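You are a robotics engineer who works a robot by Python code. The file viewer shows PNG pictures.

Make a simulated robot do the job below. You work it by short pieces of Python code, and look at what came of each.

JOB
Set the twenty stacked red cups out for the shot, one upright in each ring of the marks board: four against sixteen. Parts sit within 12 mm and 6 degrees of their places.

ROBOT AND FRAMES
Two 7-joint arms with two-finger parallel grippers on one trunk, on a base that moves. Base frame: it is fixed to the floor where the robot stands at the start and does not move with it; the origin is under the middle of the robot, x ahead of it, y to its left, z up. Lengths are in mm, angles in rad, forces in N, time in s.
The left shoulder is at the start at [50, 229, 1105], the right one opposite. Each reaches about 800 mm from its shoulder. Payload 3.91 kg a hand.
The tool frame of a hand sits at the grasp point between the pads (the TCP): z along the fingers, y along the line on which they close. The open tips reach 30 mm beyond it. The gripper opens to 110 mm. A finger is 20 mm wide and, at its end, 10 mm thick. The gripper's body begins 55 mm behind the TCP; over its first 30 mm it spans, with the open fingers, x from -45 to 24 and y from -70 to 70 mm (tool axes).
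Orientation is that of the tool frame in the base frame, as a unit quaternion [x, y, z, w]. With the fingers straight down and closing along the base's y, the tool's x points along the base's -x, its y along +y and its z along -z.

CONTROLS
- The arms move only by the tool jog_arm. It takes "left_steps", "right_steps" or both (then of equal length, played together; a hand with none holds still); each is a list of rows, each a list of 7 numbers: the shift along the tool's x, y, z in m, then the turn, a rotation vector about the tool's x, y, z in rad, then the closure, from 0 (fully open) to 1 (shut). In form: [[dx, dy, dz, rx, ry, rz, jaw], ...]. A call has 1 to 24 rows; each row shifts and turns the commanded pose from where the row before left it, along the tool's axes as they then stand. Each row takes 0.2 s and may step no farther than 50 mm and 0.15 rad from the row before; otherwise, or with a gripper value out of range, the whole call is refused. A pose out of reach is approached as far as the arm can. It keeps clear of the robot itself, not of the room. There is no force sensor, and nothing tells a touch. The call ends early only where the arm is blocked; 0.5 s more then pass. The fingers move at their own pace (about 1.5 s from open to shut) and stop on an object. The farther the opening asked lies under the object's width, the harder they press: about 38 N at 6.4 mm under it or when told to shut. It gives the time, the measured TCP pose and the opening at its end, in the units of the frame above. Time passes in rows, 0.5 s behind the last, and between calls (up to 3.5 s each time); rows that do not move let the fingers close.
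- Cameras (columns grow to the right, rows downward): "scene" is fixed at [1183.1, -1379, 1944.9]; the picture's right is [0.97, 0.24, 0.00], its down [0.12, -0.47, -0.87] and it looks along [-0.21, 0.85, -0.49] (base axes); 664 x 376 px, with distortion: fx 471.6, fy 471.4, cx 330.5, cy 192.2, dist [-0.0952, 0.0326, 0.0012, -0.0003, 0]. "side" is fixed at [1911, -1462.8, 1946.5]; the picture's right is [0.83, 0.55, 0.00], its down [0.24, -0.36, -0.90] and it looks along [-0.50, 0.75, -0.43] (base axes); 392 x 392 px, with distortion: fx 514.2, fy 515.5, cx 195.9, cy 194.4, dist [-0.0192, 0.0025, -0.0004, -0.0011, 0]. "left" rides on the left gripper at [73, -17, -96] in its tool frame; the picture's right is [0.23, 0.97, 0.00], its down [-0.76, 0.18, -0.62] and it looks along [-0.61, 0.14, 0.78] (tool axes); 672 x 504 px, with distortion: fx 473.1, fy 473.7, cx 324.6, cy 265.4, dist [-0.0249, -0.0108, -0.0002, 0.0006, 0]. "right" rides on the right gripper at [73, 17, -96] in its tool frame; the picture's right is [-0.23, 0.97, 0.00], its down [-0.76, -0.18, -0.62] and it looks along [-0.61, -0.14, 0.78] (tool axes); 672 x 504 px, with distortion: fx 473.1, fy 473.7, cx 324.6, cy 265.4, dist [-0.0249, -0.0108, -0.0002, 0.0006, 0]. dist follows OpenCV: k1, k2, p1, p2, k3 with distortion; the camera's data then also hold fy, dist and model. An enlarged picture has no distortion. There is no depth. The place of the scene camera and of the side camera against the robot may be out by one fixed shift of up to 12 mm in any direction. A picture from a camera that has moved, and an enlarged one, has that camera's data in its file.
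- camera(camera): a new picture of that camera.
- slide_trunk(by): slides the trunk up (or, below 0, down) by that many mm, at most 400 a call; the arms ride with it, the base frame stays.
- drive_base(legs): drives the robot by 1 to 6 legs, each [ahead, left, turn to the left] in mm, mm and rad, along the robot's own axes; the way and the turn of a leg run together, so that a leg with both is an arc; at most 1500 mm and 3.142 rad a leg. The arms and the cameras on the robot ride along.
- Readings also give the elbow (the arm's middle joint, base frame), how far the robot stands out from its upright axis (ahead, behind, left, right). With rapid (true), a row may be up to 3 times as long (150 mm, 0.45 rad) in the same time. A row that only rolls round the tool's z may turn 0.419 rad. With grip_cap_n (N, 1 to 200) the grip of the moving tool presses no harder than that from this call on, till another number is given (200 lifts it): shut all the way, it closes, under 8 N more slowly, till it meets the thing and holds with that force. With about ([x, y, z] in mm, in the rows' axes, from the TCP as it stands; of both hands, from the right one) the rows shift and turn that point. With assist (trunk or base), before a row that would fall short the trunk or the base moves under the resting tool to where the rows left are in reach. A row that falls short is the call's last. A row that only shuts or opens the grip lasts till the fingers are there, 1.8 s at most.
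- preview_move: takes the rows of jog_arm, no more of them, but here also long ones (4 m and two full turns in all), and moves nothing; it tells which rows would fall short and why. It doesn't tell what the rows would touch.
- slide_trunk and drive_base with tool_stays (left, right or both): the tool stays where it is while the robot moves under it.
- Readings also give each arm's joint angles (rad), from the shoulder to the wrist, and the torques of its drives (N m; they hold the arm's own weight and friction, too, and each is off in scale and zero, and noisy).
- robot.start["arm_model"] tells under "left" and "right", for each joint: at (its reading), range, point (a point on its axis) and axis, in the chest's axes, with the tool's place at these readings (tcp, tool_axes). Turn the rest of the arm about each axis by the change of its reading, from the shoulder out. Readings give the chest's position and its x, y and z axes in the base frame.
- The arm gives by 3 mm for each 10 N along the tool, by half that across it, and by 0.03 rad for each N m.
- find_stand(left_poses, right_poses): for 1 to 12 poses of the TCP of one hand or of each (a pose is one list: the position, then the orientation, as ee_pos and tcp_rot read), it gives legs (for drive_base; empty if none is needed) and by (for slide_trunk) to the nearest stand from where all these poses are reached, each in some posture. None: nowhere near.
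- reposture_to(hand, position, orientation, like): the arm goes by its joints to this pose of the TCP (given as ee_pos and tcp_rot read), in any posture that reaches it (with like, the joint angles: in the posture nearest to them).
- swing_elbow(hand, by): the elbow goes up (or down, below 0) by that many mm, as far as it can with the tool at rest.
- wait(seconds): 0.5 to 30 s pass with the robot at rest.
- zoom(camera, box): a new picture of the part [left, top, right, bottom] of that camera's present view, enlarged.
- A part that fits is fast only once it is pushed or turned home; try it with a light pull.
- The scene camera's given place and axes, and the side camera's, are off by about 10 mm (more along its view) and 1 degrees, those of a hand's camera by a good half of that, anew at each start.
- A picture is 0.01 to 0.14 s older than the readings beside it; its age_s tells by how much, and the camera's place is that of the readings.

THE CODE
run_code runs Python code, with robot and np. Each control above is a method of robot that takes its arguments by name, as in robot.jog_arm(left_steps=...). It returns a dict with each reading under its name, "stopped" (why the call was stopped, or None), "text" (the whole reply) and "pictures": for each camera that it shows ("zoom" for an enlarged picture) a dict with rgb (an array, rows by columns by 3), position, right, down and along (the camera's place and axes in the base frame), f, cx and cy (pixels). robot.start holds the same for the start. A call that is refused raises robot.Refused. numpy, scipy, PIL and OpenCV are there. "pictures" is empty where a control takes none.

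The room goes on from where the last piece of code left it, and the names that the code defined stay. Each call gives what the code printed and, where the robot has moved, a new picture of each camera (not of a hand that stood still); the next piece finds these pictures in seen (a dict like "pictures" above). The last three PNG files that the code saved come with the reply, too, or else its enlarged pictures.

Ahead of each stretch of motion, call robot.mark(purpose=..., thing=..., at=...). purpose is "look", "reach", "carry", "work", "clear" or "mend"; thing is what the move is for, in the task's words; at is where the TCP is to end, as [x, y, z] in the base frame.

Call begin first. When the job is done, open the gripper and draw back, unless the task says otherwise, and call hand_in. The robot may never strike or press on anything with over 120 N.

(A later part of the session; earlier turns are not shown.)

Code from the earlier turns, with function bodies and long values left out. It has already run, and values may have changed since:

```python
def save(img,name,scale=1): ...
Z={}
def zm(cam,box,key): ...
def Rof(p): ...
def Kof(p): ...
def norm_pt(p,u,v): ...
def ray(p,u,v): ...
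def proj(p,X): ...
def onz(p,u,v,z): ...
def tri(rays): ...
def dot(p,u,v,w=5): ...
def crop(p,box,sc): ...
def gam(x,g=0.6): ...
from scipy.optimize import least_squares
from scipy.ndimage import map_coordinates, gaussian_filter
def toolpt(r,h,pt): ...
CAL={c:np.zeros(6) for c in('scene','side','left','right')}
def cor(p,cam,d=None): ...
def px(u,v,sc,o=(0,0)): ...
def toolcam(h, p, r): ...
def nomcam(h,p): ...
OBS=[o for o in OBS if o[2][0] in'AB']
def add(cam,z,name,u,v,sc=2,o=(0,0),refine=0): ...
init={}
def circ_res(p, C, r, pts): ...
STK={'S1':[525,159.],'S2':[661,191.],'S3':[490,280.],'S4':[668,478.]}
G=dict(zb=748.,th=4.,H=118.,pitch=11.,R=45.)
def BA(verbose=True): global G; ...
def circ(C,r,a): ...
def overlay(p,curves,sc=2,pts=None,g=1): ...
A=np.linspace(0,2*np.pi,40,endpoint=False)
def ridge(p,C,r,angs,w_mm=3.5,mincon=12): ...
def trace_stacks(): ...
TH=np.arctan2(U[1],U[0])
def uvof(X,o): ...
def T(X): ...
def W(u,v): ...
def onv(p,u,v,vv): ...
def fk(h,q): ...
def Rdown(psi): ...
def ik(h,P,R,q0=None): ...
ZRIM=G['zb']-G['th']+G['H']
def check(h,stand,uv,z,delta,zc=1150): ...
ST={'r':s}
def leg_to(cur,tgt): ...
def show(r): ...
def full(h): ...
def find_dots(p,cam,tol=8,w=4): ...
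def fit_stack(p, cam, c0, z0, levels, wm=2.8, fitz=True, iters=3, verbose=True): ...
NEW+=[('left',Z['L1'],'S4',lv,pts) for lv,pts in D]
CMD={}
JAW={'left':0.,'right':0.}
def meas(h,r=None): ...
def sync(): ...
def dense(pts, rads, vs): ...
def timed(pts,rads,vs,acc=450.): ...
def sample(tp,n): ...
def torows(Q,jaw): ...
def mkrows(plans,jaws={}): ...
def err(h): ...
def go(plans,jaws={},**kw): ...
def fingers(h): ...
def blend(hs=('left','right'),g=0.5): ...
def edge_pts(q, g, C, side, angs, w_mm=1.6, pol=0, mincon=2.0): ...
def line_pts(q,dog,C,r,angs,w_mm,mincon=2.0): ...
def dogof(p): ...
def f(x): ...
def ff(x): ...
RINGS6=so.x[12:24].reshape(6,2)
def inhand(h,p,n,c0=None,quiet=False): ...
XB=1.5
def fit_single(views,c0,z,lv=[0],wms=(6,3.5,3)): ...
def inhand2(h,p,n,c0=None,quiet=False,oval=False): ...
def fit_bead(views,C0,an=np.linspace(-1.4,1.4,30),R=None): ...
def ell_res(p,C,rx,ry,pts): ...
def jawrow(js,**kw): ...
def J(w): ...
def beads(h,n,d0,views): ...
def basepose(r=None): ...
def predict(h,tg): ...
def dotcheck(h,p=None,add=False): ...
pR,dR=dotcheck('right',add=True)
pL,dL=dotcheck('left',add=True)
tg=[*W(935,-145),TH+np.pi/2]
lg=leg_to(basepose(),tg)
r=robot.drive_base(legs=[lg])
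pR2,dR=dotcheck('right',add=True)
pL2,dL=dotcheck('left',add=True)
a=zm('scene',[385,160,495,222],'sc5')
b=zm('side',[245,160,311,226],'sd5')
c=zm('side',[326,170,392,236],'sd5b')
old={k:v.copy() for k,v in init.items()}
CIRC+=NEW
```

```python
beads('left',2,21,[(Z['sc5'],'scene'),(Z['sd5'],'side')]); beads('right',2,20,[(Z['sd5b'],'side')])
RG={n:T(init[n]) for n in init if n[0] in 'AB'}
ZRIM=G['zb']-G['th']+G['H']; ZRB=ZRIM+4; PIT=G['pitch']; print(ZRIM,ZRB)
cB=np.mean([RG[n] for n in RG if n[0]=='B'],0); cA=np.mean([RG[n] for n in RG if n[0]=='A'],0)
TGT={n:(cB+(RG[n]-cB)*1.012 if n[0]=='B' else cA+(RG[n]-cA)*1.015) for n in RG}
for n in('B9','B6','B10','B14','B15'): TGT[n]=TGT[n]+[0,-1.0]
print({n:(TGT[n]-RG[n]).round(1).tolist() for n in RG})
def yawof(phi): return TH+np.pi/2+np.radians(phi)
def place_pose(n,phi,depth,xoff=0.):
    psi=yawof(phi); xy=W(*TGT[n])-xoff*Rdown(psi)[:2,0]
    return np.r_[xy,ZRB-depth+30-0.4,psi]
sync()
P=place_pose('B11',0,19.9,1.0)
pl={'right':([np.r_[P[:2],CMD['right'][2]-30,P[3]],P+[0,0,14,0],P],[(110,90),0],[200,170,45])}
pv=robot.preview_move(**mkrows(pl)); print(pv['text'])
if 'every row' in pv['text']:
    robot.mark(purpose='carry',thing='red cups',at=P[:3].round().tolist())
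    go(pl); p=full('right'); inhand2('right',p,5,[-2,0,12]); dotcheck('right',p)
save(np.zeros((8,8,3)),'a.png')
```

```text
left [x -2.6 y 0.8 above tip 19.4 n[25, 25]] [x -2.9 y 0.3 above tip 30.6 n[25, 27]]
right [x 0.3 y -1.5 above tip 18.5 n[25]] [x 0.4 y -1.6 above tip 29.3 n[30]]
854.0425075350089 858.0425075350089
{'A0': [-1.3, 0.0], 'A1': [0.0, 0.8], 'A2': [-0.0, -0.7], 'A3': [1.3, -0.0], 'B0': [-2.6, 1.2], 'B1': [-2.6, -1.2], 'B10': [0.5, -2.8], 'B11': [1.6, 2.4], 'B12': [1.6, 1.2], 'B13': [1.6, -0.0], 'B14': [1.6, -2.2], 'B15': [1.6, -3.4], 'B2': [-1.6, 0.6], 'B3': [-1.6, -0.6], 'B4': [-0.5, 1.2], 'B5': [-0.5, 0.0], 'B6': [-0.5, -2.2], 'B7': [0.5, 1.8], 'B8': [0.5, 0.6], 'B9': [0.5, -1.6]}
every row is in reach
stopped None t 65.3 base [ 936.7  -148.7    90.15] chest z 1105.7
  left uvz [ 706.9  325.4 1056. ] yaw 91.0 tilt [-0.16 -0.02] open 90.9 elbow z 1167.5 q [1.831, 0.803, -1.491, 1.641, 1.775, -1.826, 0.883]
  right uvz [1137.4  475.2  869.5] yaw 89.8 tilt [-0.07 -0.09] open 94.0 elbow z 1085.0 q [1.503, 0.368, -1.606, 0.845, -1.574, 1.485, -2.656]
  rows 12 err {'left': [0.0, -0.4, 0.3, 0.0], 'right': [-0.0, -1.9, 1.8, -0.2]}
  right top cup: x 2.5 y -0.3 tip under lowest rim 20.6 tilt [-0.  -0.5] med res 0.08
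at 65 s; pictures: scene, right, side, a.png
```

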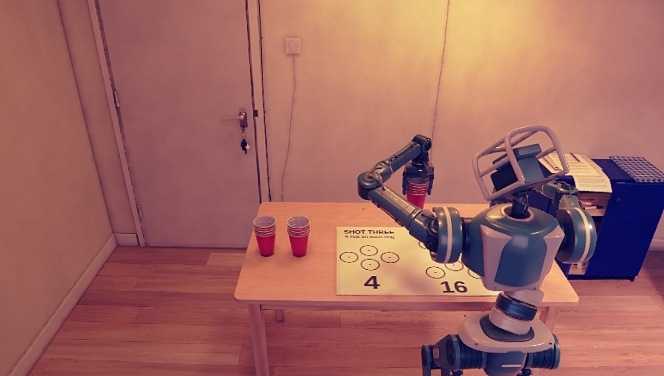

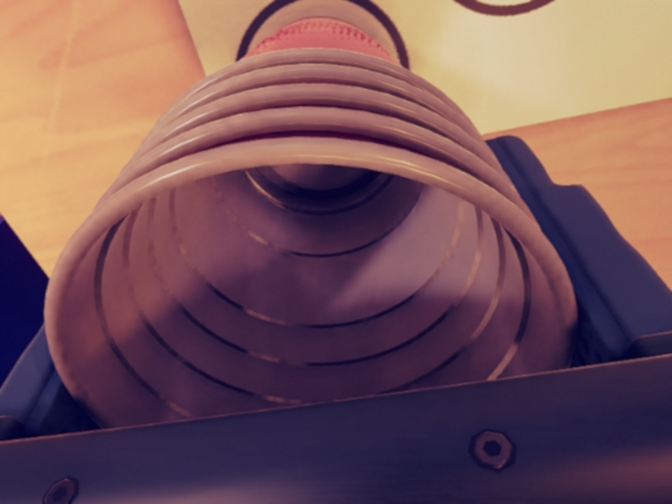

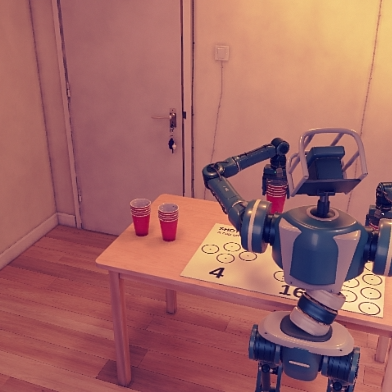

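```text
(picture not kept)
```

```python
def dark_pts(q,g,C,r,angs,w_mm=5,mincon=35):
    out=[]
    for a in angs:
        X=circ(C,r,np.array([a,a+1e-3]))
        if (X[0]-q['position'])@q['along']<30: continue
        uv=proj(q,X); t=uv[1]-uv[0]; t/=np.linalg.norm(t); n=np.array([-t[1],t[0]])
        k=q['f']/((X[0]-q['position'])@q['along']); ts=np.linspace(-w_mm*k,w_mm*k,61); P=uv[0]+ts[:,None]*n
        if P.min()<5 or P[:,0].max()>g.shape[1]-6 or P[:,1].max()>g.shape[0]-6: continue
        v=map_coordinates(g,[P[:,1],P[:,0]],order=1); i=np.argmin(v)
        if i<5 or i>55: continue
        lo,hi=v[:i].max(),v[i:].max()
        if min(lo,hi)-v[i]<mincon or min(lo,hi)<0.7*max(lo,hi): continue
        a_=i
        while v[a_]<(v[i]+lo)/2: a_-=1
        b_=i
        while v[b_]<(v[i]+hi)/2: b_+=1
        t1=np.interp((v[i]+lo)/2,[v[a_+1],v[a_]],[ts[a_+1],ts[a_]]); t2=np.interp((v[i]+hi)/2,[v[b_-1],v[b_]],[ts[b_-1],ts[b_]])
        out.append(uv[0]+n*(t1+t2)/2)
    return np.array(out).reshape(-1,2)
q=cor(Z['sc_b2'],'scene'); g=Z['sc_b2']['rgb'][...,1].astype(float)
pts=dark_pts(q,g,np.r_[init['B5'],G['zb']],42,A); RR=np.mean([np.linalg.norm(onz(q,u,v,G['zb'])[:2]-init['B5']) for u,v in pts]); print('ring radius',RR,len(pts))
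def ringcheck(h,p,names):
    q=cor(p,h); g=gaussian_filter(p['rgb'][...,1].astype(float),0.7); out={}
    for n in names:
        c=init[n].copy(); ok=True
        for w in(8,5):
            pts=dark_pts(q,g,np.r_[c,G['zb']],RR,np.linspace(0,2*np.pi,90),w)
            if len(pts)<10: ok=False;break
            so=least_squares(lambda x:np.r_[circ_res(q,[*x,G['zb']],RR,pts),(x-init[n])*.1],c,loss='cauchy',f_scale=.5); c=so.x
        if ok: out[n]=c; print(f'  ring {n} seen off map by',(T(c)-RG[n]).round(1),len(pts),np.median(np.abs(so.fun)).round(2),end=';')
    print(); return out
def inhand3(h,p,n,d0=6.5,quiet=False):
    # lowest-rim centre in the tool frame, with ovality
    c=inhand(h,p,n,[-2,0,30-d0],quiet=True); q=cor(nomcam(h,p),h); up=-(n-1)*PIT; dg=dogof(p)
    D=[(j,line_pts(q,dg,c+[0,0,up+RINGS6[j,1]],RINGS6[j,0],np.linspace(np.pi-1.8,np.pi+1.8,60),2.0)) for j in range(5)]
    wz=1-RINGS6[:5,1]/115
    F=lambda x:np.concatenate([ell_res(q,x[:3]+[0,0,RINGS6[j,1]],RINGS6[j,0]+(0.6+0.25*x[3])*wz[j],RINGS6[j,0]-x[3]*wz[j],P[:,:2])/3.5 for j,P in D if len(P)])
    so=least_squares(F,np.r_[c+[0,0,up],0],loss='cauchy',f_scale=0.25); x=so.x
    o=np.array([x[0]+XB,x[1],30-x[2]+up,x[3]])
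    if not quiet: print(f'  {h}({n}): x {o[0]:.1f} y {o[1]:.1f} tip under lowest rim {o[2]:.1f} dent {o[3]:.1f} res {np.median(np.abs(so.fun)):.2f} pts {len(so.fun)}')
    return o
for h,k,n in(('left','L3',5),('right','R3',5),('left','L4',4),('right','R4',4)): inhand3(h,Z[k],n)
inhand3('right',p,5,20); ringcheck('right',p,['B11','B7'])
DEP=6.5
ZRE=ZRB+PIT-DEP+30
robot.mark(purpose='reach',thing='the red cups above the lowest',at=[*CMD['right'][:2].round().tolist(),round(ZRE)])
jawrow({'right':J(101)}); print(err('right')); p=full('right'); inhand3('right',p,5,20)
blend(['right'],0.5)
go({'right':([np.r_[CMD['right'][:2],ZRE,CMD['right'][3]]],[],[80])})
p=full('right'); inhand3('right',p,4); ringcheck('right',p,['B11','B7'])
save(np.zeros((8,8,3)),'a.png')
```

```text
ring radius 37.25184718649291 19
  left(5): x -1.1 y 0.3 tip under lowest rim 6.7 dent -0.2 res 0.09 pts 283
  right(5): x 0.0 y -0.3 tip under lowest rim 5.5 dent 0.0 res 0.07 pts 282
  left(4): x -0.5 y 0.3 tip under lowest rim 7.7 dent 1.5 res 0.11 pts 284
  right(4): x 0.5 y -0.4 tip under lowest rim 9.2 dent 1.8 res 0.10 pts 286
  right(5): x 1.0 y -0.5 tip under lowest rim 19.7 dent -0.5 res 0.11 pts 242
  ring B11 seen off map by [-0.3 -0.2] 20 0.09;
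jaw {'right': 0.08181818181818179} took 0.6 open {'right': 100.7} stopped None
[ 0.2 -0.7 -0.5 -0.2]
  right(5): x 0.9 y -0.5 tip under lowest rim 22.5 dent -0.7 res 0.08 pts 226
stopped None t 66.9 base [ 936.7  -148.7    90.15] chest z 1105.6
  left uvz [ 707.   325.6 1055.7] yaw 91.0 tilt [-0.16 -0.02] open 90.9 elbow z 1166.1 q [1.831, 0.803, -1.491, 1.641, 1.775, -1.826, 0.883]
  right uvz [1139.6  476.3  893.3] yaw 89.8 tilt [-0.09  0.07] open 100.7 elbow z 1098.6 q [1.541, 0.375, -1.595, 0.857, -1.564, 1.525, -2.653]
  rows 3 err {'left': [0.1, -0.1, 0.0, 0.0], 'right': [2.1, -0.4, 0.6, -0.1]}
  right(4): x 1.5 y 0.8 tip under lowest rim 7.4 dent -0.6 res 0.08 pts 268
at 67 s; pictures: scene, right, side, a.png
```

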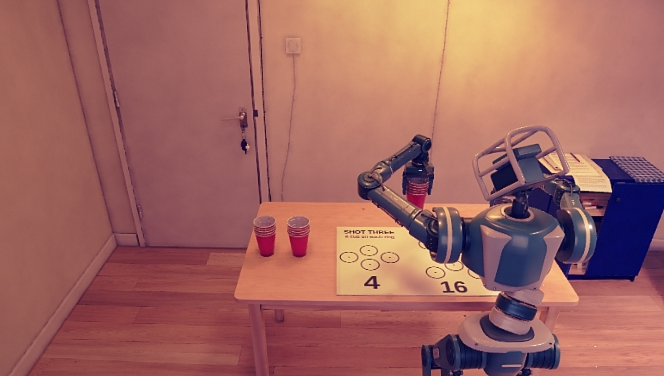

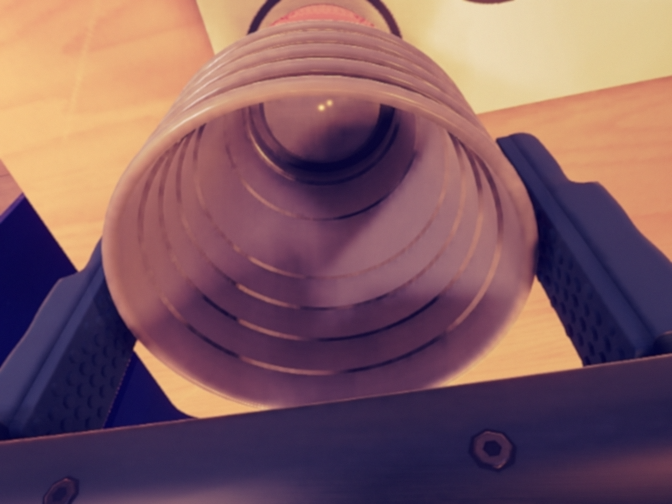

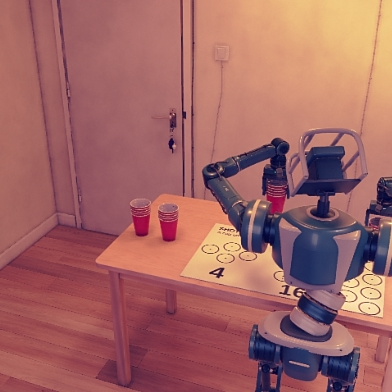

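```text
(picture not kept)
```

```python
ZRB=859.4
def settle(h,tmax=3.0):
    last=ST['r'][h+'_opening']; t=0
    while t<tmax:
        r=robot.wait(seconds=0.5); ST['r']=r; t+=0.5; o=r[h+'_opening']; print('   ',r['clock'],o)
        if abs(o-last)<0.25: break
        last=o
jawrow({'right':J(89)},grip_cap_n=8); settle('right')
inhand3('right',full('right'),4)
blend(['right'],0.3)
robot.mark(purpose='carry',thing='red cups',at=place_pose('B7',-20,7)[:3].round().tolist())
go({'right':([CMD['right']+[0,0,14,0]],[],[35])})
p=full('right'); inhand3('right',p,4)
a=zm('right',[180,0,470,150],'t1'); save(gam(a['rgb'],0.8),'a.png',1.5)
```

```text
jaw {'right': 0.19090909090909092} took 1.2 open {'right': 93.7} stopped None
    68.6 93.7
  right(4): x 1.8 y -0.4 tip under lowest rim 7.7 dent -0.5 res 0.07 pts 272
stopped None t 69.5 base [ 936.7  -148.7    90.15] chest z 1105.6
  left uvz [ 707.   325.6 1055.8] yaw 91.0 tilt [-0.16 -0.02] open 90.9 elbow z 1166.1 q [1.831, 0.803, -1.491, 1.641, 1.775, -1.826, 0.883]
  right uvz [1138.5  476.6  906.6] yaw 89.8 tilt [-0.07 -0.09] open 93.7 elbow z 1103.4 q [1.562, 0.379, -1.59, 0.86, -1.559, 1.548, -2.653]
  rows 3 err {'left': [0.1, -0.1, 0.1, 0.0], 'right': [0.4, -0.1, -0.2, -0.1]}
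  right(4): x 1.8 y -0.4 tip under lowest rim 7.8 dent -0.5 res 0.07 pts 265
t1 2.29 times; it has an f, cx and cy of its own 1083.1 335.4 627.6 (506, 672, 3)
at 70 s; pictures: scene, right, side, a.png
```

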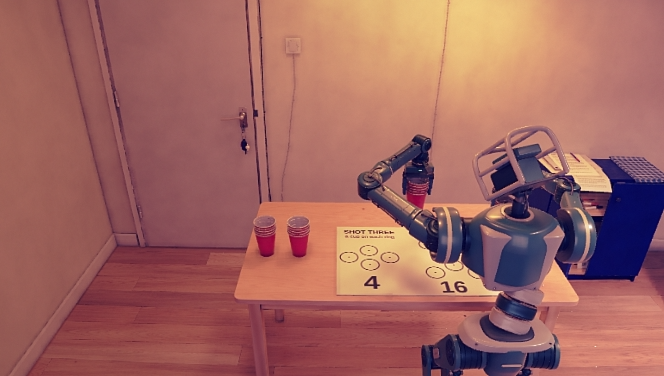

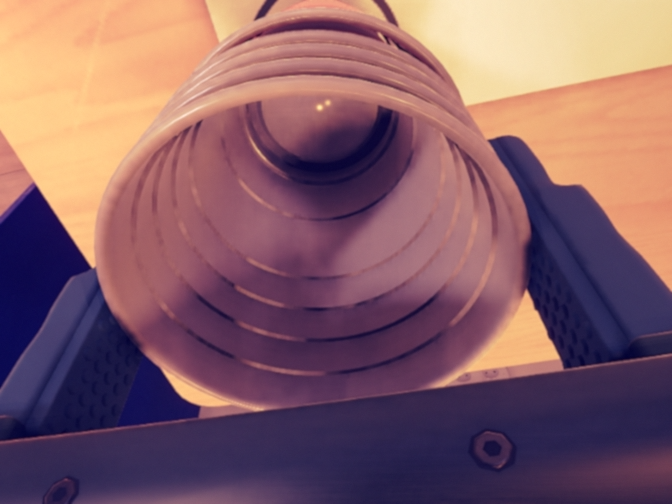

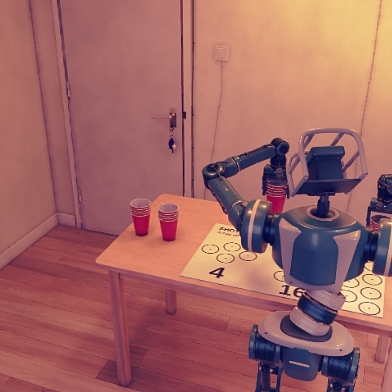

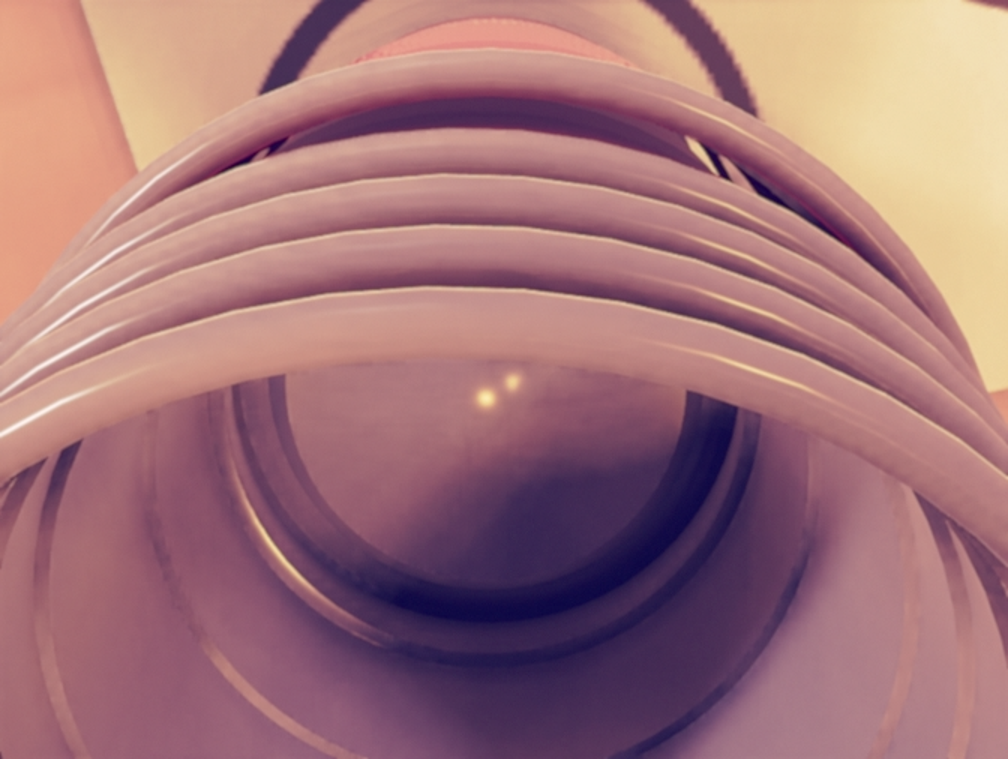

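```python
def place_pose(n,phi,depth,xoff=0.):
    psi=yawof(phi); xy=W(*TGT[n])-xoff*Rdown(psi)[:2,0]
    return np.r_[xy,ZRB-depth+30-0.2,psi]
def arc(h,P,slow0=0,peak=145):
    a=CMD[h]; zt=P[2]+peak
    pts=[np.r_[a[:2],zt,a[3]],np.r_[P[:2],zt,P[3]],P+[0,0,12,0],P]; rad=[(27,45),(45,27),0]; vs=[170,190,170,45]
    if slow0: pts=[a+[0,0,slow0,0]]+pts; rad=[0]+rad; vs=[45]+vs
    return {h:(pts,rad,vs)}
def carry(h,n,phi,o,slow0=0):
    P=place_pose(n,phi,o[2],o[0]); pl=arc(h,P,slow0)
    pv=robot.preview_move(**mkrows(pl))
    if 'every row' not in pv['text']: print(pv['text']); return False
    robot.mark(purpose='carry',thing='red cups',at=P[:3].round().tolist())
    r=go(pl); return r['stopped'] is None
o=inhand3('right',p,4); blend(['right'],0.4)
carry('right','B7',-20,o)
p=full('right'); inhand3('right',p,4); ringcheck('right',p,['B7','B8','B4','B12'])
save(np.zeros((8,8,3)),'a.png')
```

```text
right(4): x 1.8 y -0.4 tip under lowest rim 7.8 dent -0.5 res 0.07 pts 265
stopped None t 72.8 base [ 936.7  -148.7    90.15] chest z 1105.9
  left uvz [ 707.   325.6 1055.8] yaw 91.0 tilt [-0.16 -0.02] open 90.9 elbow z 1166.1 q [1.831, 0.805, -1.491, 1.641, 1.775, -1.824, 0.883]
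  right uvz [1050.3  428.8  883. ] yaw 70.2 tilt [0.09 0.08] open 93.7 elbow z 1095.4 q [1.541, 0.342, -1.637, 1.14, -1.566, 1.489, -1.993]
  rows 14 err {'left': [0.1, -0.1, 0.1, 0.0], 'right': [0.2, 1.5, 1.6, 0.2]}
  right(4): x 1.9 y -0.4 tip under lowest rim 7.8 dent -0.6 res 0.08 pts 282
  ring B7 seen off map by [ 0.6 -0.2] 14 0.07;  ring B12 seen off map by [ 0.2 -0.3] 51 0.17;
at 73 s; pictures: scene, right, side, a.png
```

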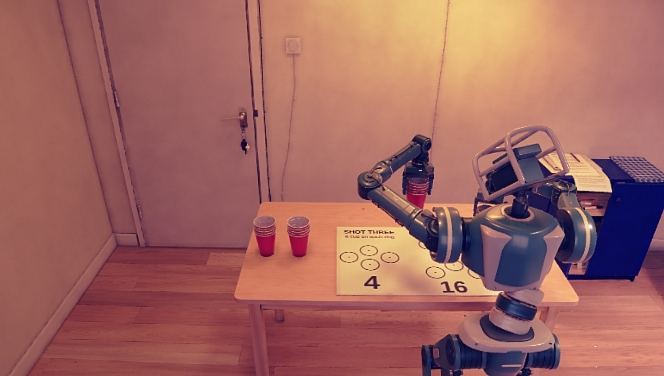

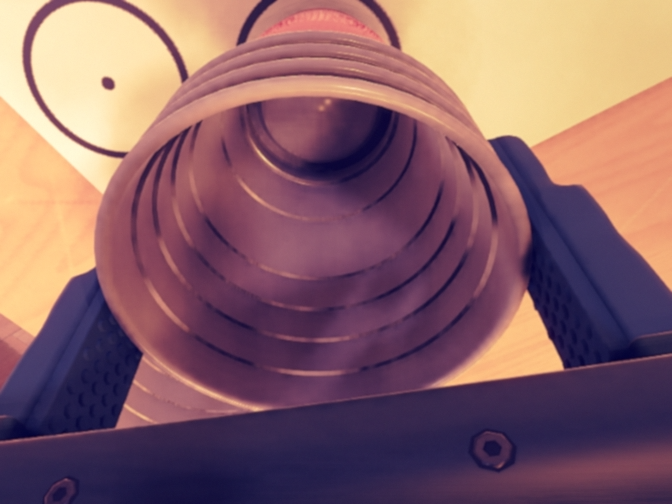

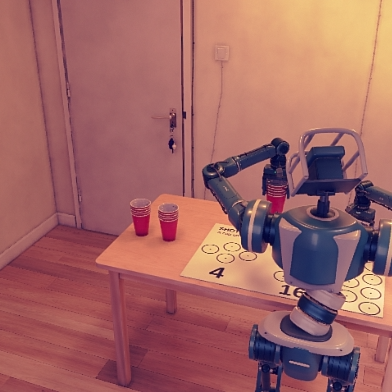

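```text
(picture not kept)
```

```python
DEP=7.0
def brief(h):
    m=meas(h); print('   ',h,'at',np.r_[T(m),m[2]].round(1),'err',err(h),'open',ST['r'][h+'_opening'],'elbow z',ST['r'][h+'_elbow'][2],'chest z',ST['r']['chest position'][2],'t',ST['r']['clock'],'stopped',ST['r']['stopped'])
def go(plans,jaws={},**kw):
    rows=mkrows(plans,jaws); n=len(list(rows.values())[0]); assert n<=24,n
    r=robot.jog_arm(**rows,**kw); ST['r']=r
    for h,p in plans.items(): CMD[h]=np.array(p[0][-1],float); JAW[h]=rows[h+'_steps'][-1][6]; brief(h)
    if r['stopped']: raise RuntimeError(r['text'])
    return r
PLACED={}
def cupat(h,o,name):
    m=meas(h); c=m[:3]+Rdown(m[3])@np.array([o[0],o[1],30-o[2]]); PLACED[name]=T(c)
    print('  cup on',name,'off ring by',(T(c)-RG[name]).round(1),'off aim',(T(c)-TGT[name]).round(1),'rim z',c[2].round(1))
def regrip(h,n,name,nxt,d0=7.5,wopen=101,wshut=89):
    # n cups stand on ring `name`; take the upper n-1
    robot.mark(purpose='reach',thing='the red cups above the lowest',at=[*CMD[h][:2].round().tolist(),round(ZRB+PIT-DEP+30)])
    jawrow({h:J(wopen)}); o=inhand3(h,full(h),n,d0); cupat(h,o,name)
    assert abs(o[2]-d0)<5
    blend([h],0.4)
    P=CMD[h].copy(); P[2]+=PIT+o[2]-DEP; P[:3]+=Rdown(P[3])@np.array([o[0]*0.7,o[1]*0.7,0])
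    go({h:([P],[],[80])}); o=inhand3(h,full(h),n-1,DEP)
    assert 5<o[2]<8.8 and abs(o[0])<4
    jawrow({h:J(wshut)},grip_cap_n=8); settle(h); o1=inhand3(h,full(h),n-1,DEP)
    blend([h],0.3)
    robot.mark(purpose='carry',thing='red cups',at=place_pose(nxt,0,7)[:3].round().tolist())
    go({h:([CMD[h]+[0,0,14,0]],[],[35])}); p=full(h); o=inhand3(h,p,n-1,DEP); blend([h],0.3)
    a=robot.zoom(camera=h,box=[170,0,480,170])['pictures']['zoom']; save(gam(a['rgb'],0.8),'a.png')
    return o
o=regrip('right',4,'B7','B12')
```

```text
jaw {'right': 0.08181818181818179} took 0.5 open {'right': 100.8} stopped None
  right(4): x 1.9 y 0.1 tip under lowest rim 7.6 dent -0.6 res 0.07 pts 279
  cup on B7 off ring by [0.5 3.1] off aim [-0.   1.3] rim z 860.5
    right at [1050.   426.3  892.6] err [ 0.4 -0.3 -1.1  0.1] open 100.8 elbow z 1102.6 chest z 1105.9 t 74.1 stopped None
  right(3): x 0.3 y 0.2 tip under lowest rim 8.2 dent -0.6 res 0.07 pts 278
jaw {'right': 0.19090909090909092} took 1.0 open {'right': 93.5} stopped None
    75.6 93.5
  right(3): x 0.7 y -0.3 tip under lowest rim 8.0 dent -0.3 res 0.07 pts 283
    right at [1050.1  425.   907.6] err [ 0.4 -1.5  0.2  0.1] open 93.5 elbow z 1108.7 chest z 1105.9 t 76.5 stopped None
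  right(3): x 0.7 y -0.4 tip under lowest rim 7.9 dent -0.3 res 0.08 pts 277
at 77 s; pictures: scene, right, side, a.png
```

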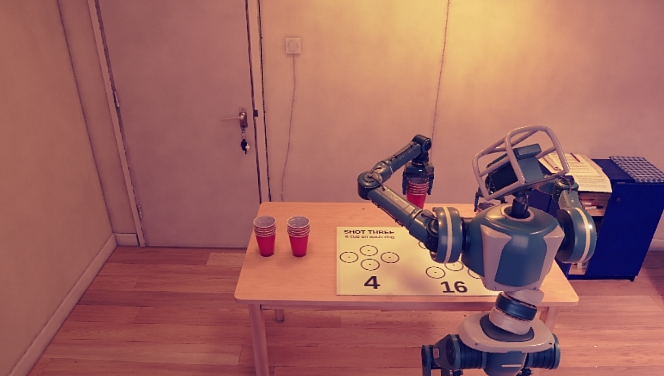

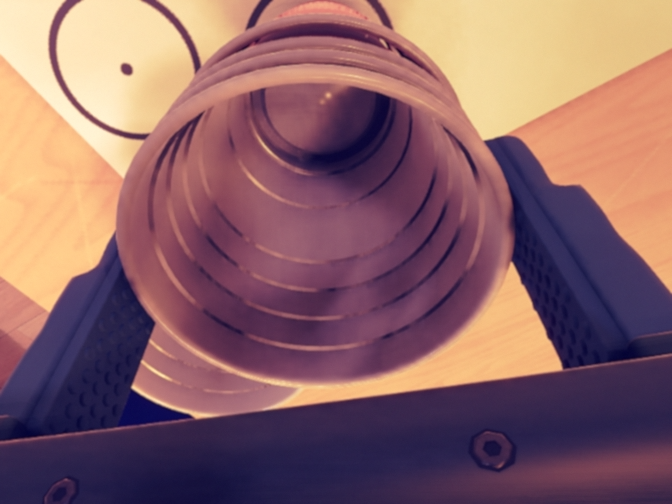

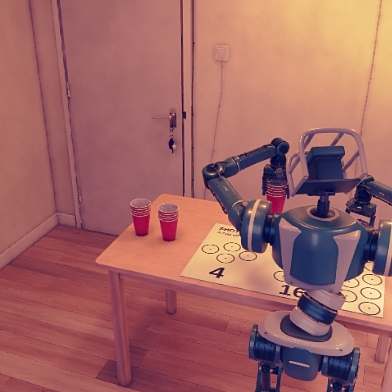

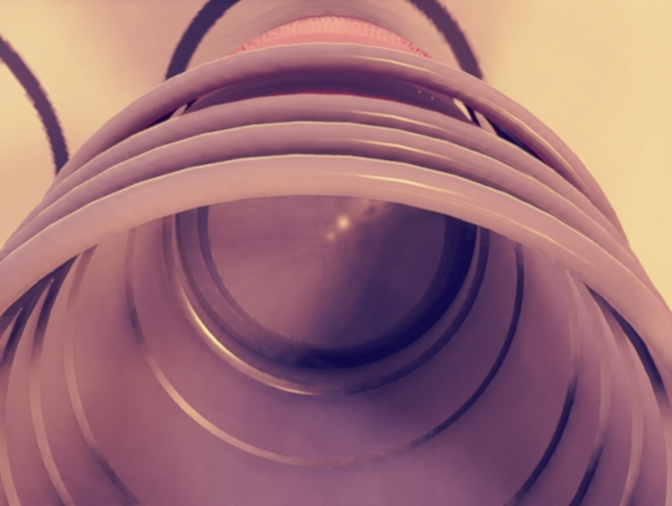

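```python
DEP=6.7
assert carry('right','B12',20,o)
p=full('right'); o=inhand3('right',p,3); ringcheck('right',p,['B12','B8','B13'])
o=regrip('right',3,'B12','B8')
```

```text
right at [1136.5  375.8  885.2] err [-0.8  0.2  3.9 -0. ] open 93.1 elbow z 1093.2 chest z 1105.6 t 80.4 stopped None
  right(3): x 1.1 y -0.2 tip under lowest rim 4.5 dent -0.0 res 0.08 pts 285
  ring B12 seen off map by [-1.1 -0.2] 18 0.1;  ring B8 seen off map by [-0.8 -0.6] 37 0.07;
jaw {'right': 0.08181818181818179} took 1.0 open {'right': 101.2} stopped None
  right(3): x -0.7 y -0.8 tip under lowest rim 8.2 dent -0.4 res 0.05 pts 279
  cup on B12 off ring by [2.5 2.2] off aim [0.9 1. ] rim z 860.0
    right at [1139.4  374.6  894.6] err [ 1.5 -1.4  0.5 -0. ] open 101.2 elbow z 1098.2 chest z 1105.5 t 82.2 stopped None
  right(2): x -0.7 y 0.5 tip under lowest rim 6.8 dent -0.5 res 0.06 pts 276
jaw {'right': 0.19090909090909092} took 1.1 open {'right': 92.8} stopped None
    83.8 90.9
    84.3 90.7
  right(2): x -0.4 y -0.5 tip under lowest rim 6.0 dent 1.4 res 0.09 pts 268
    right at [1138.6  376.5  907.8] err [ 0.3  0.8 -0.6 -0. ] open 90.3 elbow z 1107.4 chest z 1105.5 t 85.2 stopped None
  right(2): x -0.5 y -0.5 tip under lowest rim 5.9 dent 1.5 res 0.09 pts 268
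at 85 s; pictures: scene, right, side, a.png
```

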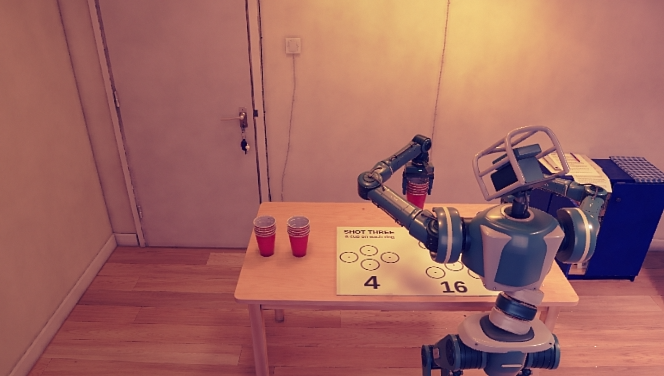

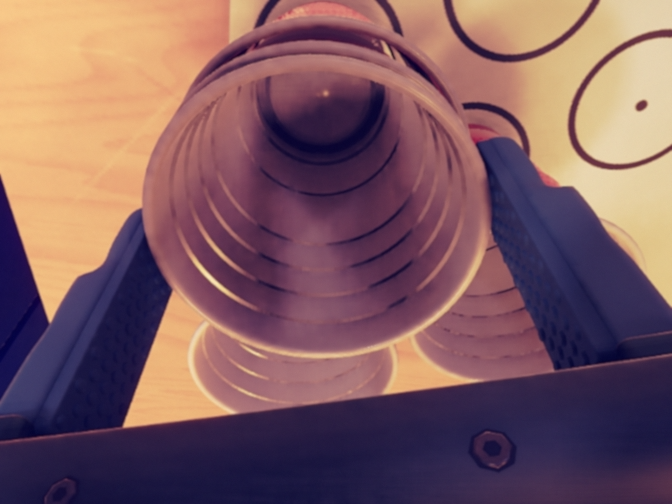

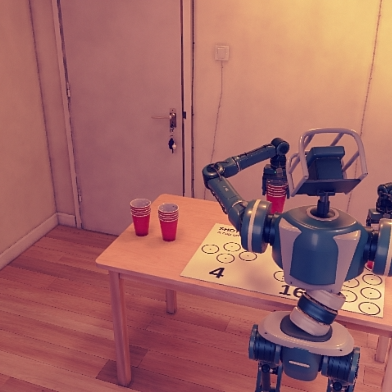

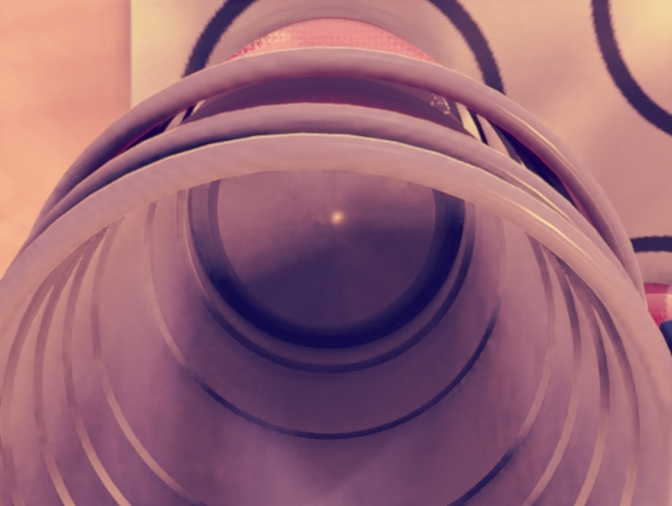

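```python
CAP={1:2.0,2:3.6,3:5.2,4:7,5:9}
def regrip(h,n,name,nxt,d0=7.0,wopen=101,wshut=89):
    robot.mark(purpose='reach',thing='the red cups above the lowest',at=[*CMD[h][:2].round().tolist(),round(ZRB+PIT-DEP+30)])
    jawrow({h:J(wopen)},grip_cap_n=10); o=inhand3(h,full(h),n,d0); cupat(h,o,name)
    assert abs(o[2]-d0)<5
    blend([h],0.4)
    P=CMD[h].copy(); P[2]+=PIT+o[2]-DEP; P[:3]+=Rdown(P[3])@np.array([o[0]*0.7,o[1]*0.7,0])
    go({h:([P],[],[80])}); o=inhand3(h,full(h),n-1,DEP)
    assert 5<o[2]<8.8 and abs(o[0])<4
    jawrow({h:J(wshut)},grip_cap_n=CAP[n-1]); settle(h); o1=inhand3(h,full(h),n-1,DEP)
    assert ST['r'][h+'_opening']<95.2
    blend([h],0.3)
    robot.mark(purpose='carry',thing='red cups',at=place_pose(nxt,0,7)[:3].round().tolist())
    go({h:([CMD[h]+[0,0,14,0]],[],[35])}); p=full(h); o=inhand3(h,p,n-1,DEP); blend([h],0.3)
    a=robot.zoom(camera=h,box=[170,0,480,170])['pictures']['zoom']; save(gam(a['rgb'],0.8),'a.png')
    return o
settle('right'); o=inhand3('right',full('right'),2)
assert o[2]>4.5
assert carry('right','B8',-20,o)
p=full('right'); o=inhand3('right',p,2); ringcheck('right',p,['B8','B13','B9','B5'])
o=regrip('right',2,'B8','B13')
```

```text
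85.7 90.3
  right(2): x -0.5 y -0.5 tip under lowest rim 5.8 dent 1.5 res 0.09 pts 267
    right at [1050.   323.2  885.1] err [ 0.5 -0.8  1.7  0.3] open 90.7 elbow z 1104.8 chest z 1105.5 t 89.4 stopped None
  right(2): x -0.5 y -0.5 tip under lowest rim 5.2 dent 1.4 res 0.10 pts 284
  ring B8 seen off map by [-0.7 -1.4] 20 0.08;  ring B13 seen off map by [-1.3 -1.1] 65 0.32;
jaw {'right': 0.08181818181818179} took 0.7 open {'right': 100.6} stopped None
  right(2): x -0.6 y -0.4 tip under lowest rim 6.5 dent -0.0 res 0.06 pts 290
  cup on B8 off ring by [0.2 0.2] off aim [-0.3 -0.4] rim z 860.0
    right at [1048.   322.6  895. ] err [-1.6 -1.6  0.7 -0.1] open 100.6 elbow z 1103.0 chest z 1105.4 t 90.9 stopped None
  right(1): x -0.4 y -0.6 tip under lowest rim 6.1 dent -0.4 res 0.06 pts 287
jaw {'right': 0.19090909090909092} took 1.0 open {'right': 91.6} stopped None
    92.4 91.2
    92.9 91.3
  right(1): x 0.1 y -0.4 tip under lowest rim 6.3 dent 1.1 res 0.08 pts 282
    right at [1049.8  324.3  908.3] err [ 0.7  0.5 -0.3 -0.1] open 91.3 elbow z 1112.5 chest z 1105.4 t 93.8 stopped None
  right(1): x 0.0 y -0.4 tip under lowest rim 6.2 dent 1.1 res 0.07 pts 287
at 94 s; pictures: scene, right, side, a.png
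```

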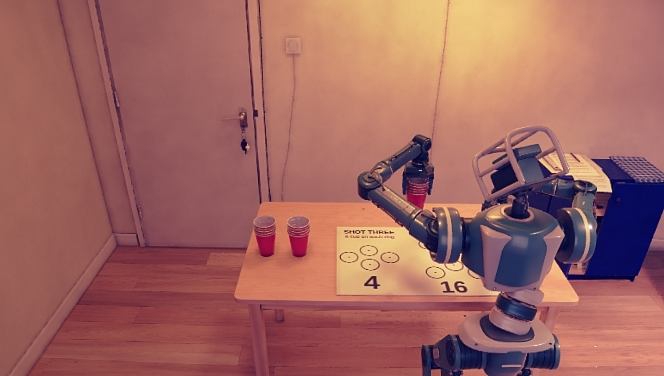

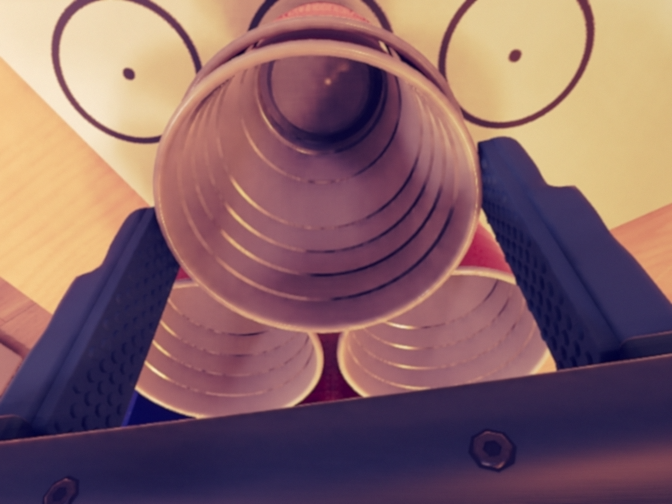

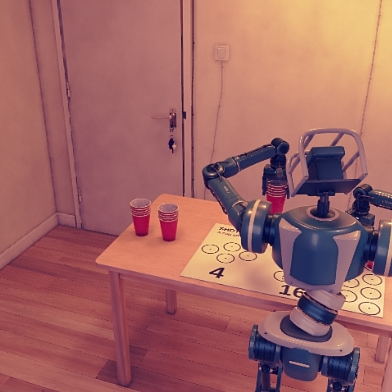

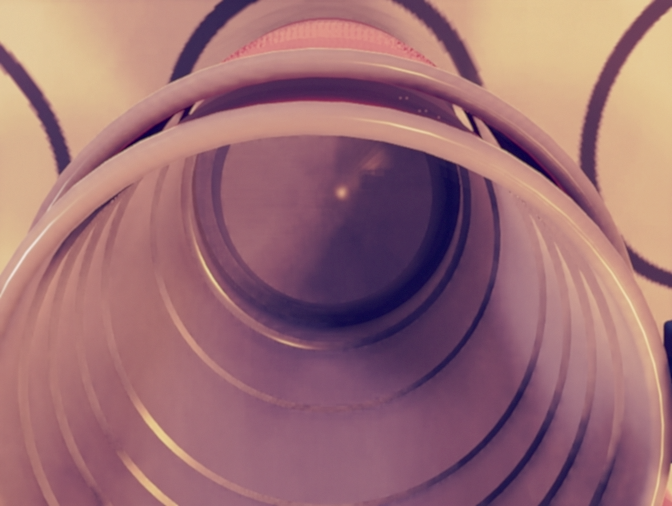

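```python
def release(h,name,to,d0=6.5,wopen=101):
    robot.mark(purpose='clear',thing='red cups',at=to[:3].round().tolist())
    jawrow({h:J(wopen)},grip_cap_n=10); o=inhand3(h,full(h),1,d0); cupat(h,o,name); blend([h],0.4)
    a=CMD[h]; pl={h:([a+[0,0,12,0],np.r_[a[:2],a[2]+70,a[3]],to],[0,(40,60)],[80,200,200])}
    n=len(mkrows(pl)[h+'_steps'])
    go(pl,jaws={h:np.r_[[J(wopen)]*2,np.zeros(n-2)]}); blend([h],0.5)
def rimcheck(h,p,names,quiet=False):
    q=cor(p,h); out={}
    for n in names:
        c=W(*PLACED.get(n,TGT[n])); C=np.r_[c,ZRB]
        if (C-q['position'])@q['along']<40: continue
        ok=True
        for wm in(4,3):
            pts=ridge(q,[*c,ZRB],45.6 if h in('left','right') else G['R'],np.linspace(0,2*np.pi,72),w_mm=wm)
            if len(pts)<14: ok=False;break
            so=least_squares(lambda x:np.r_[circ_res(q,[*x,ZRB],45.6 if h in('left','right') else G['R'],pts),(x-C[:2])*.15],c,loss='cauchy',f_scale=.6); c=so.x
        if ok: out[n]=T(c); print(f'  {n} off ring',(T(c)-RG[n]).round(1),len(pts),np.median(np.abs(so.fun)).round(2),end=';')
    print(); return out
assert carry('right','B13',20,o)
p=full('right'); o=inhand3('right',p,1); ringcheck('right',p,['B13','B9','B14'])
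release('right','B13',np.r_[W(1175,235),1010,yawof(20)])
p=full('right'); PLACED['B11']=RG['B11']+[1,1]; rimcheck('right',p,list(PLACED))
save(overlay(cor(p,'right'),[circ([*init[n],ZRB],46,A) for n in PLACED],2),'a.png')
```

```text
right at [1138.4  274.3  881.1] err [ 0.9  0.6 -1.9 -0.1] open 91.0 elbow z 1096.2 chest z 1107.6 t 97.5 stopped None
  right(1): x 0.3 y -0.5 tip under lowest rim 7.8 dent 1.0 res 0.08 pts 266
  ring B13 seen off map by [-1.  -0.1] 19 0.12;  ring B9 seen off map by [-0.8 -0.2] 41 0.06;
jaw {'right': 0.08181818181818179} took 0.6 open {'right': 101.1} stopped None
  right(1): x -0.3 y -0.6 tip under lowest rim 8.4 dent -0.1 res 0.06 pts 263
  cup on B13 off ring by [2.9 0.9] off aim [1.4 0.9] rim z 859.1
    right at [1174.9  232.9 1010.1] err [-0.1 -2.1  0.1  0.1] open 110.1 elbow z 1138.3 chest z 1107.5 t 99.7 stopped None
  B7 off ring [1.6 1.7] 58 0.12;  B12 off ring [2.4 2.4] 71 0.12;  B8 off ring [1.3 0.6] 39 0.14;  B13 off ring [3.4 0.8] 72 0.29;  B11 off ring [ 3.  -0.2] 50 0.16;
at 100 s; pictures: scene, right, side, a.png
```

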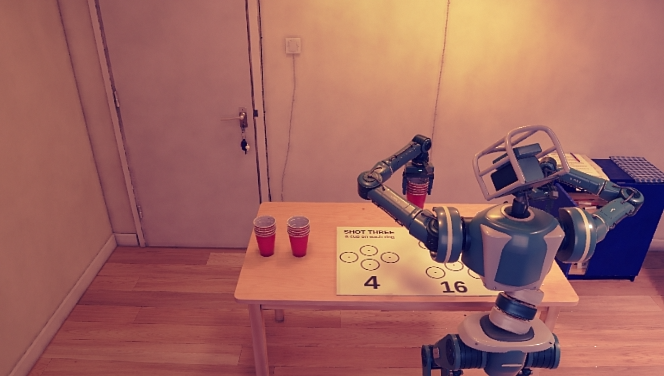

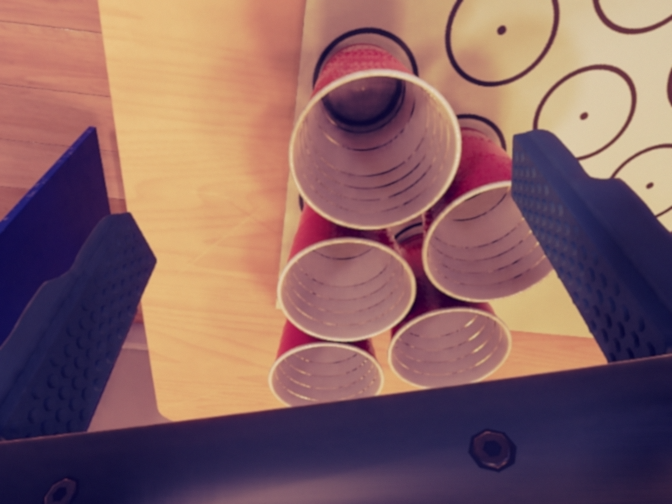

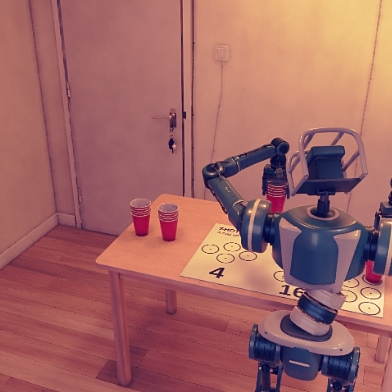

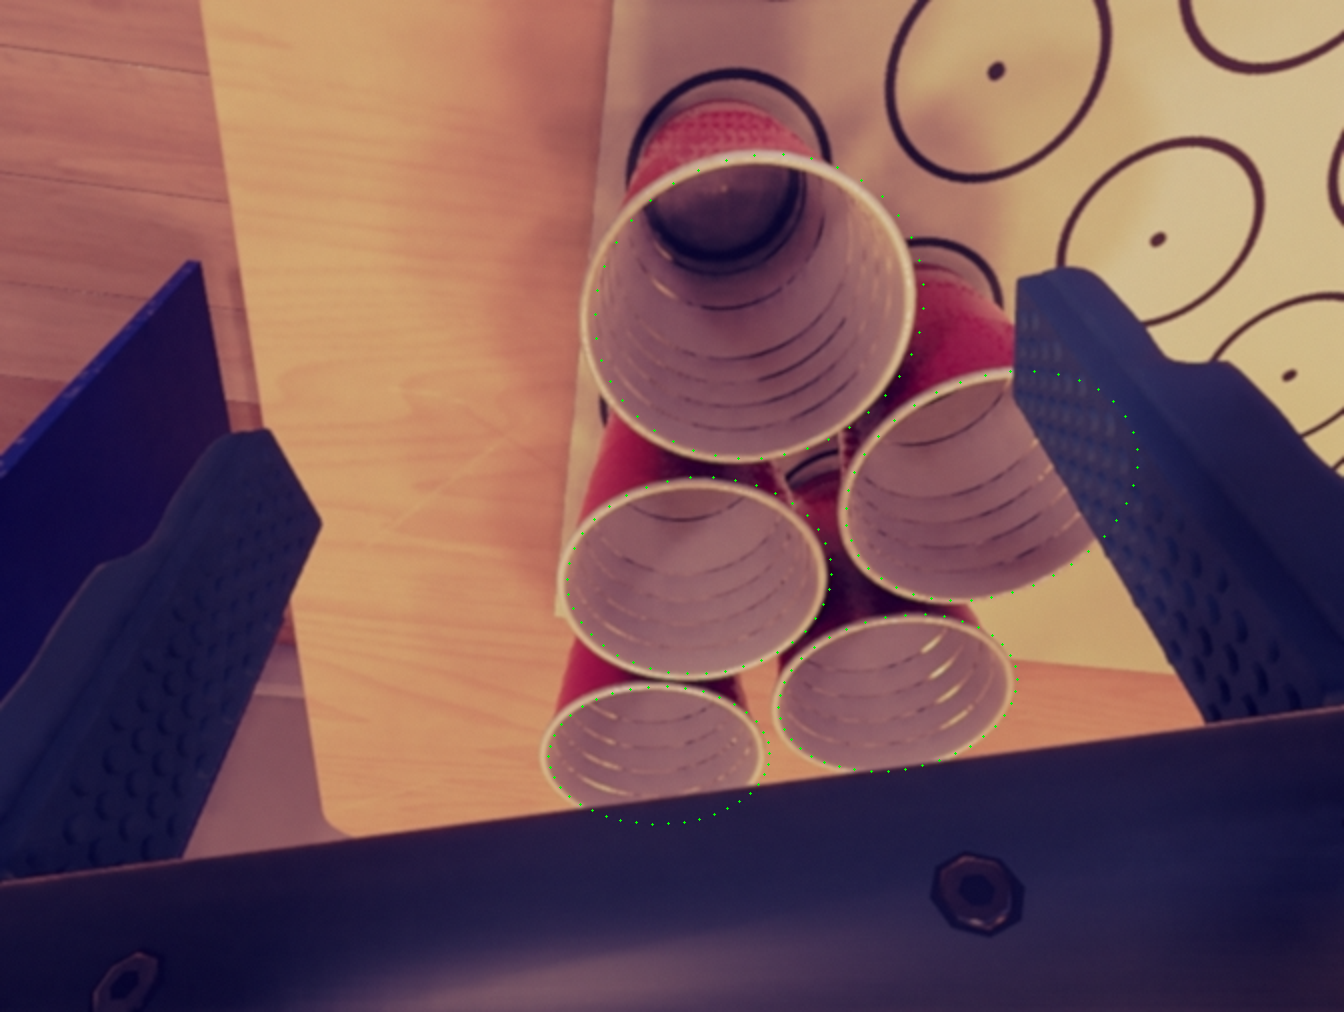

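```python
o=inhand3('left',full('left'),5,20); blend(['left'],0.5)
P=place_pose('B4',-80,o[2],o[0])
pl={'left':([np.r_[P[:2],CMD['left'][2]-20,P[3]],P+[0,0,12,0],P],[(110,50),0],[220,170,45])}
pv=robot.preview_move(**mkrows(pl)); print(pv['text'],len(mkrows(pl)['left_steps']))
assert 'every row' in pv['text']
robot.mark(purpose='carry',thing='red cups',at=P[:3].round().tolist())
go(pl); p=full('left'); o=inhand3('left',p,5,20); ringcheck('left',p,['B4','B2','B5'])
o=regrip('left',5,'B4','B5',d0=20)
```

```text
left(5): x -0.6 y 0.1 tip under lowest rim 19.7 dent 1.5 res 0.10 pts 254
every row is in reach 21
    left at [961.1 372.6 870.6] err [-0.2 -2.1  1.1 -0.2] open 91.4 elbow z 1079.6 chest z 1105.6 t 104.3 stopped None
  left(5): x -0.3 y 0.0 tip under lowest rim 19.9 dent 0.7 res 0.10 pts 248
  ring B4 seen off map by [ 1.2 -1. ] 34 0.08;  ring B5 seen off map by [ 1.  -1.5] 48 0.09;
jaw {'left': 0.08181818181818179} took 0.5 open {'left': 100.5} stopped None
  left(5): x -0.7 y -0.3 tip under lowest rim 22.1 dent -0.5 res 0.10 pts 242
  cup on B4 off ring by [-1.1  0.3] off aim [-0.6 -0.9] rim z 860.0
    left at [960.7 372.9 894.4] err [-0.9 -1.4 -1.  -0.1] open 100.5 elbow z 1089.5 chest z 1105.4 t 105.8 stopped None
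  left(4): x -0.1 y -0.1 tip under lowest rim 4.5 dent -0.9 res 0.07 pts 287
Traceback (most recent call last):
  File "code45", line 9, in <module>
    o=regrip('left',5,'B4','B5',d0=20)
  File "code43", line 10, in regrip
    assert 5<o[2]<8.8 and abs(o[0])<4
           ^^^^^^^^^^^^^^^^^^^^^^^^^^
AssertionError
at 106 s; pictures: scene, left, side, 203_zoom.png, 205_zoom.png, 207_zoom.png
```

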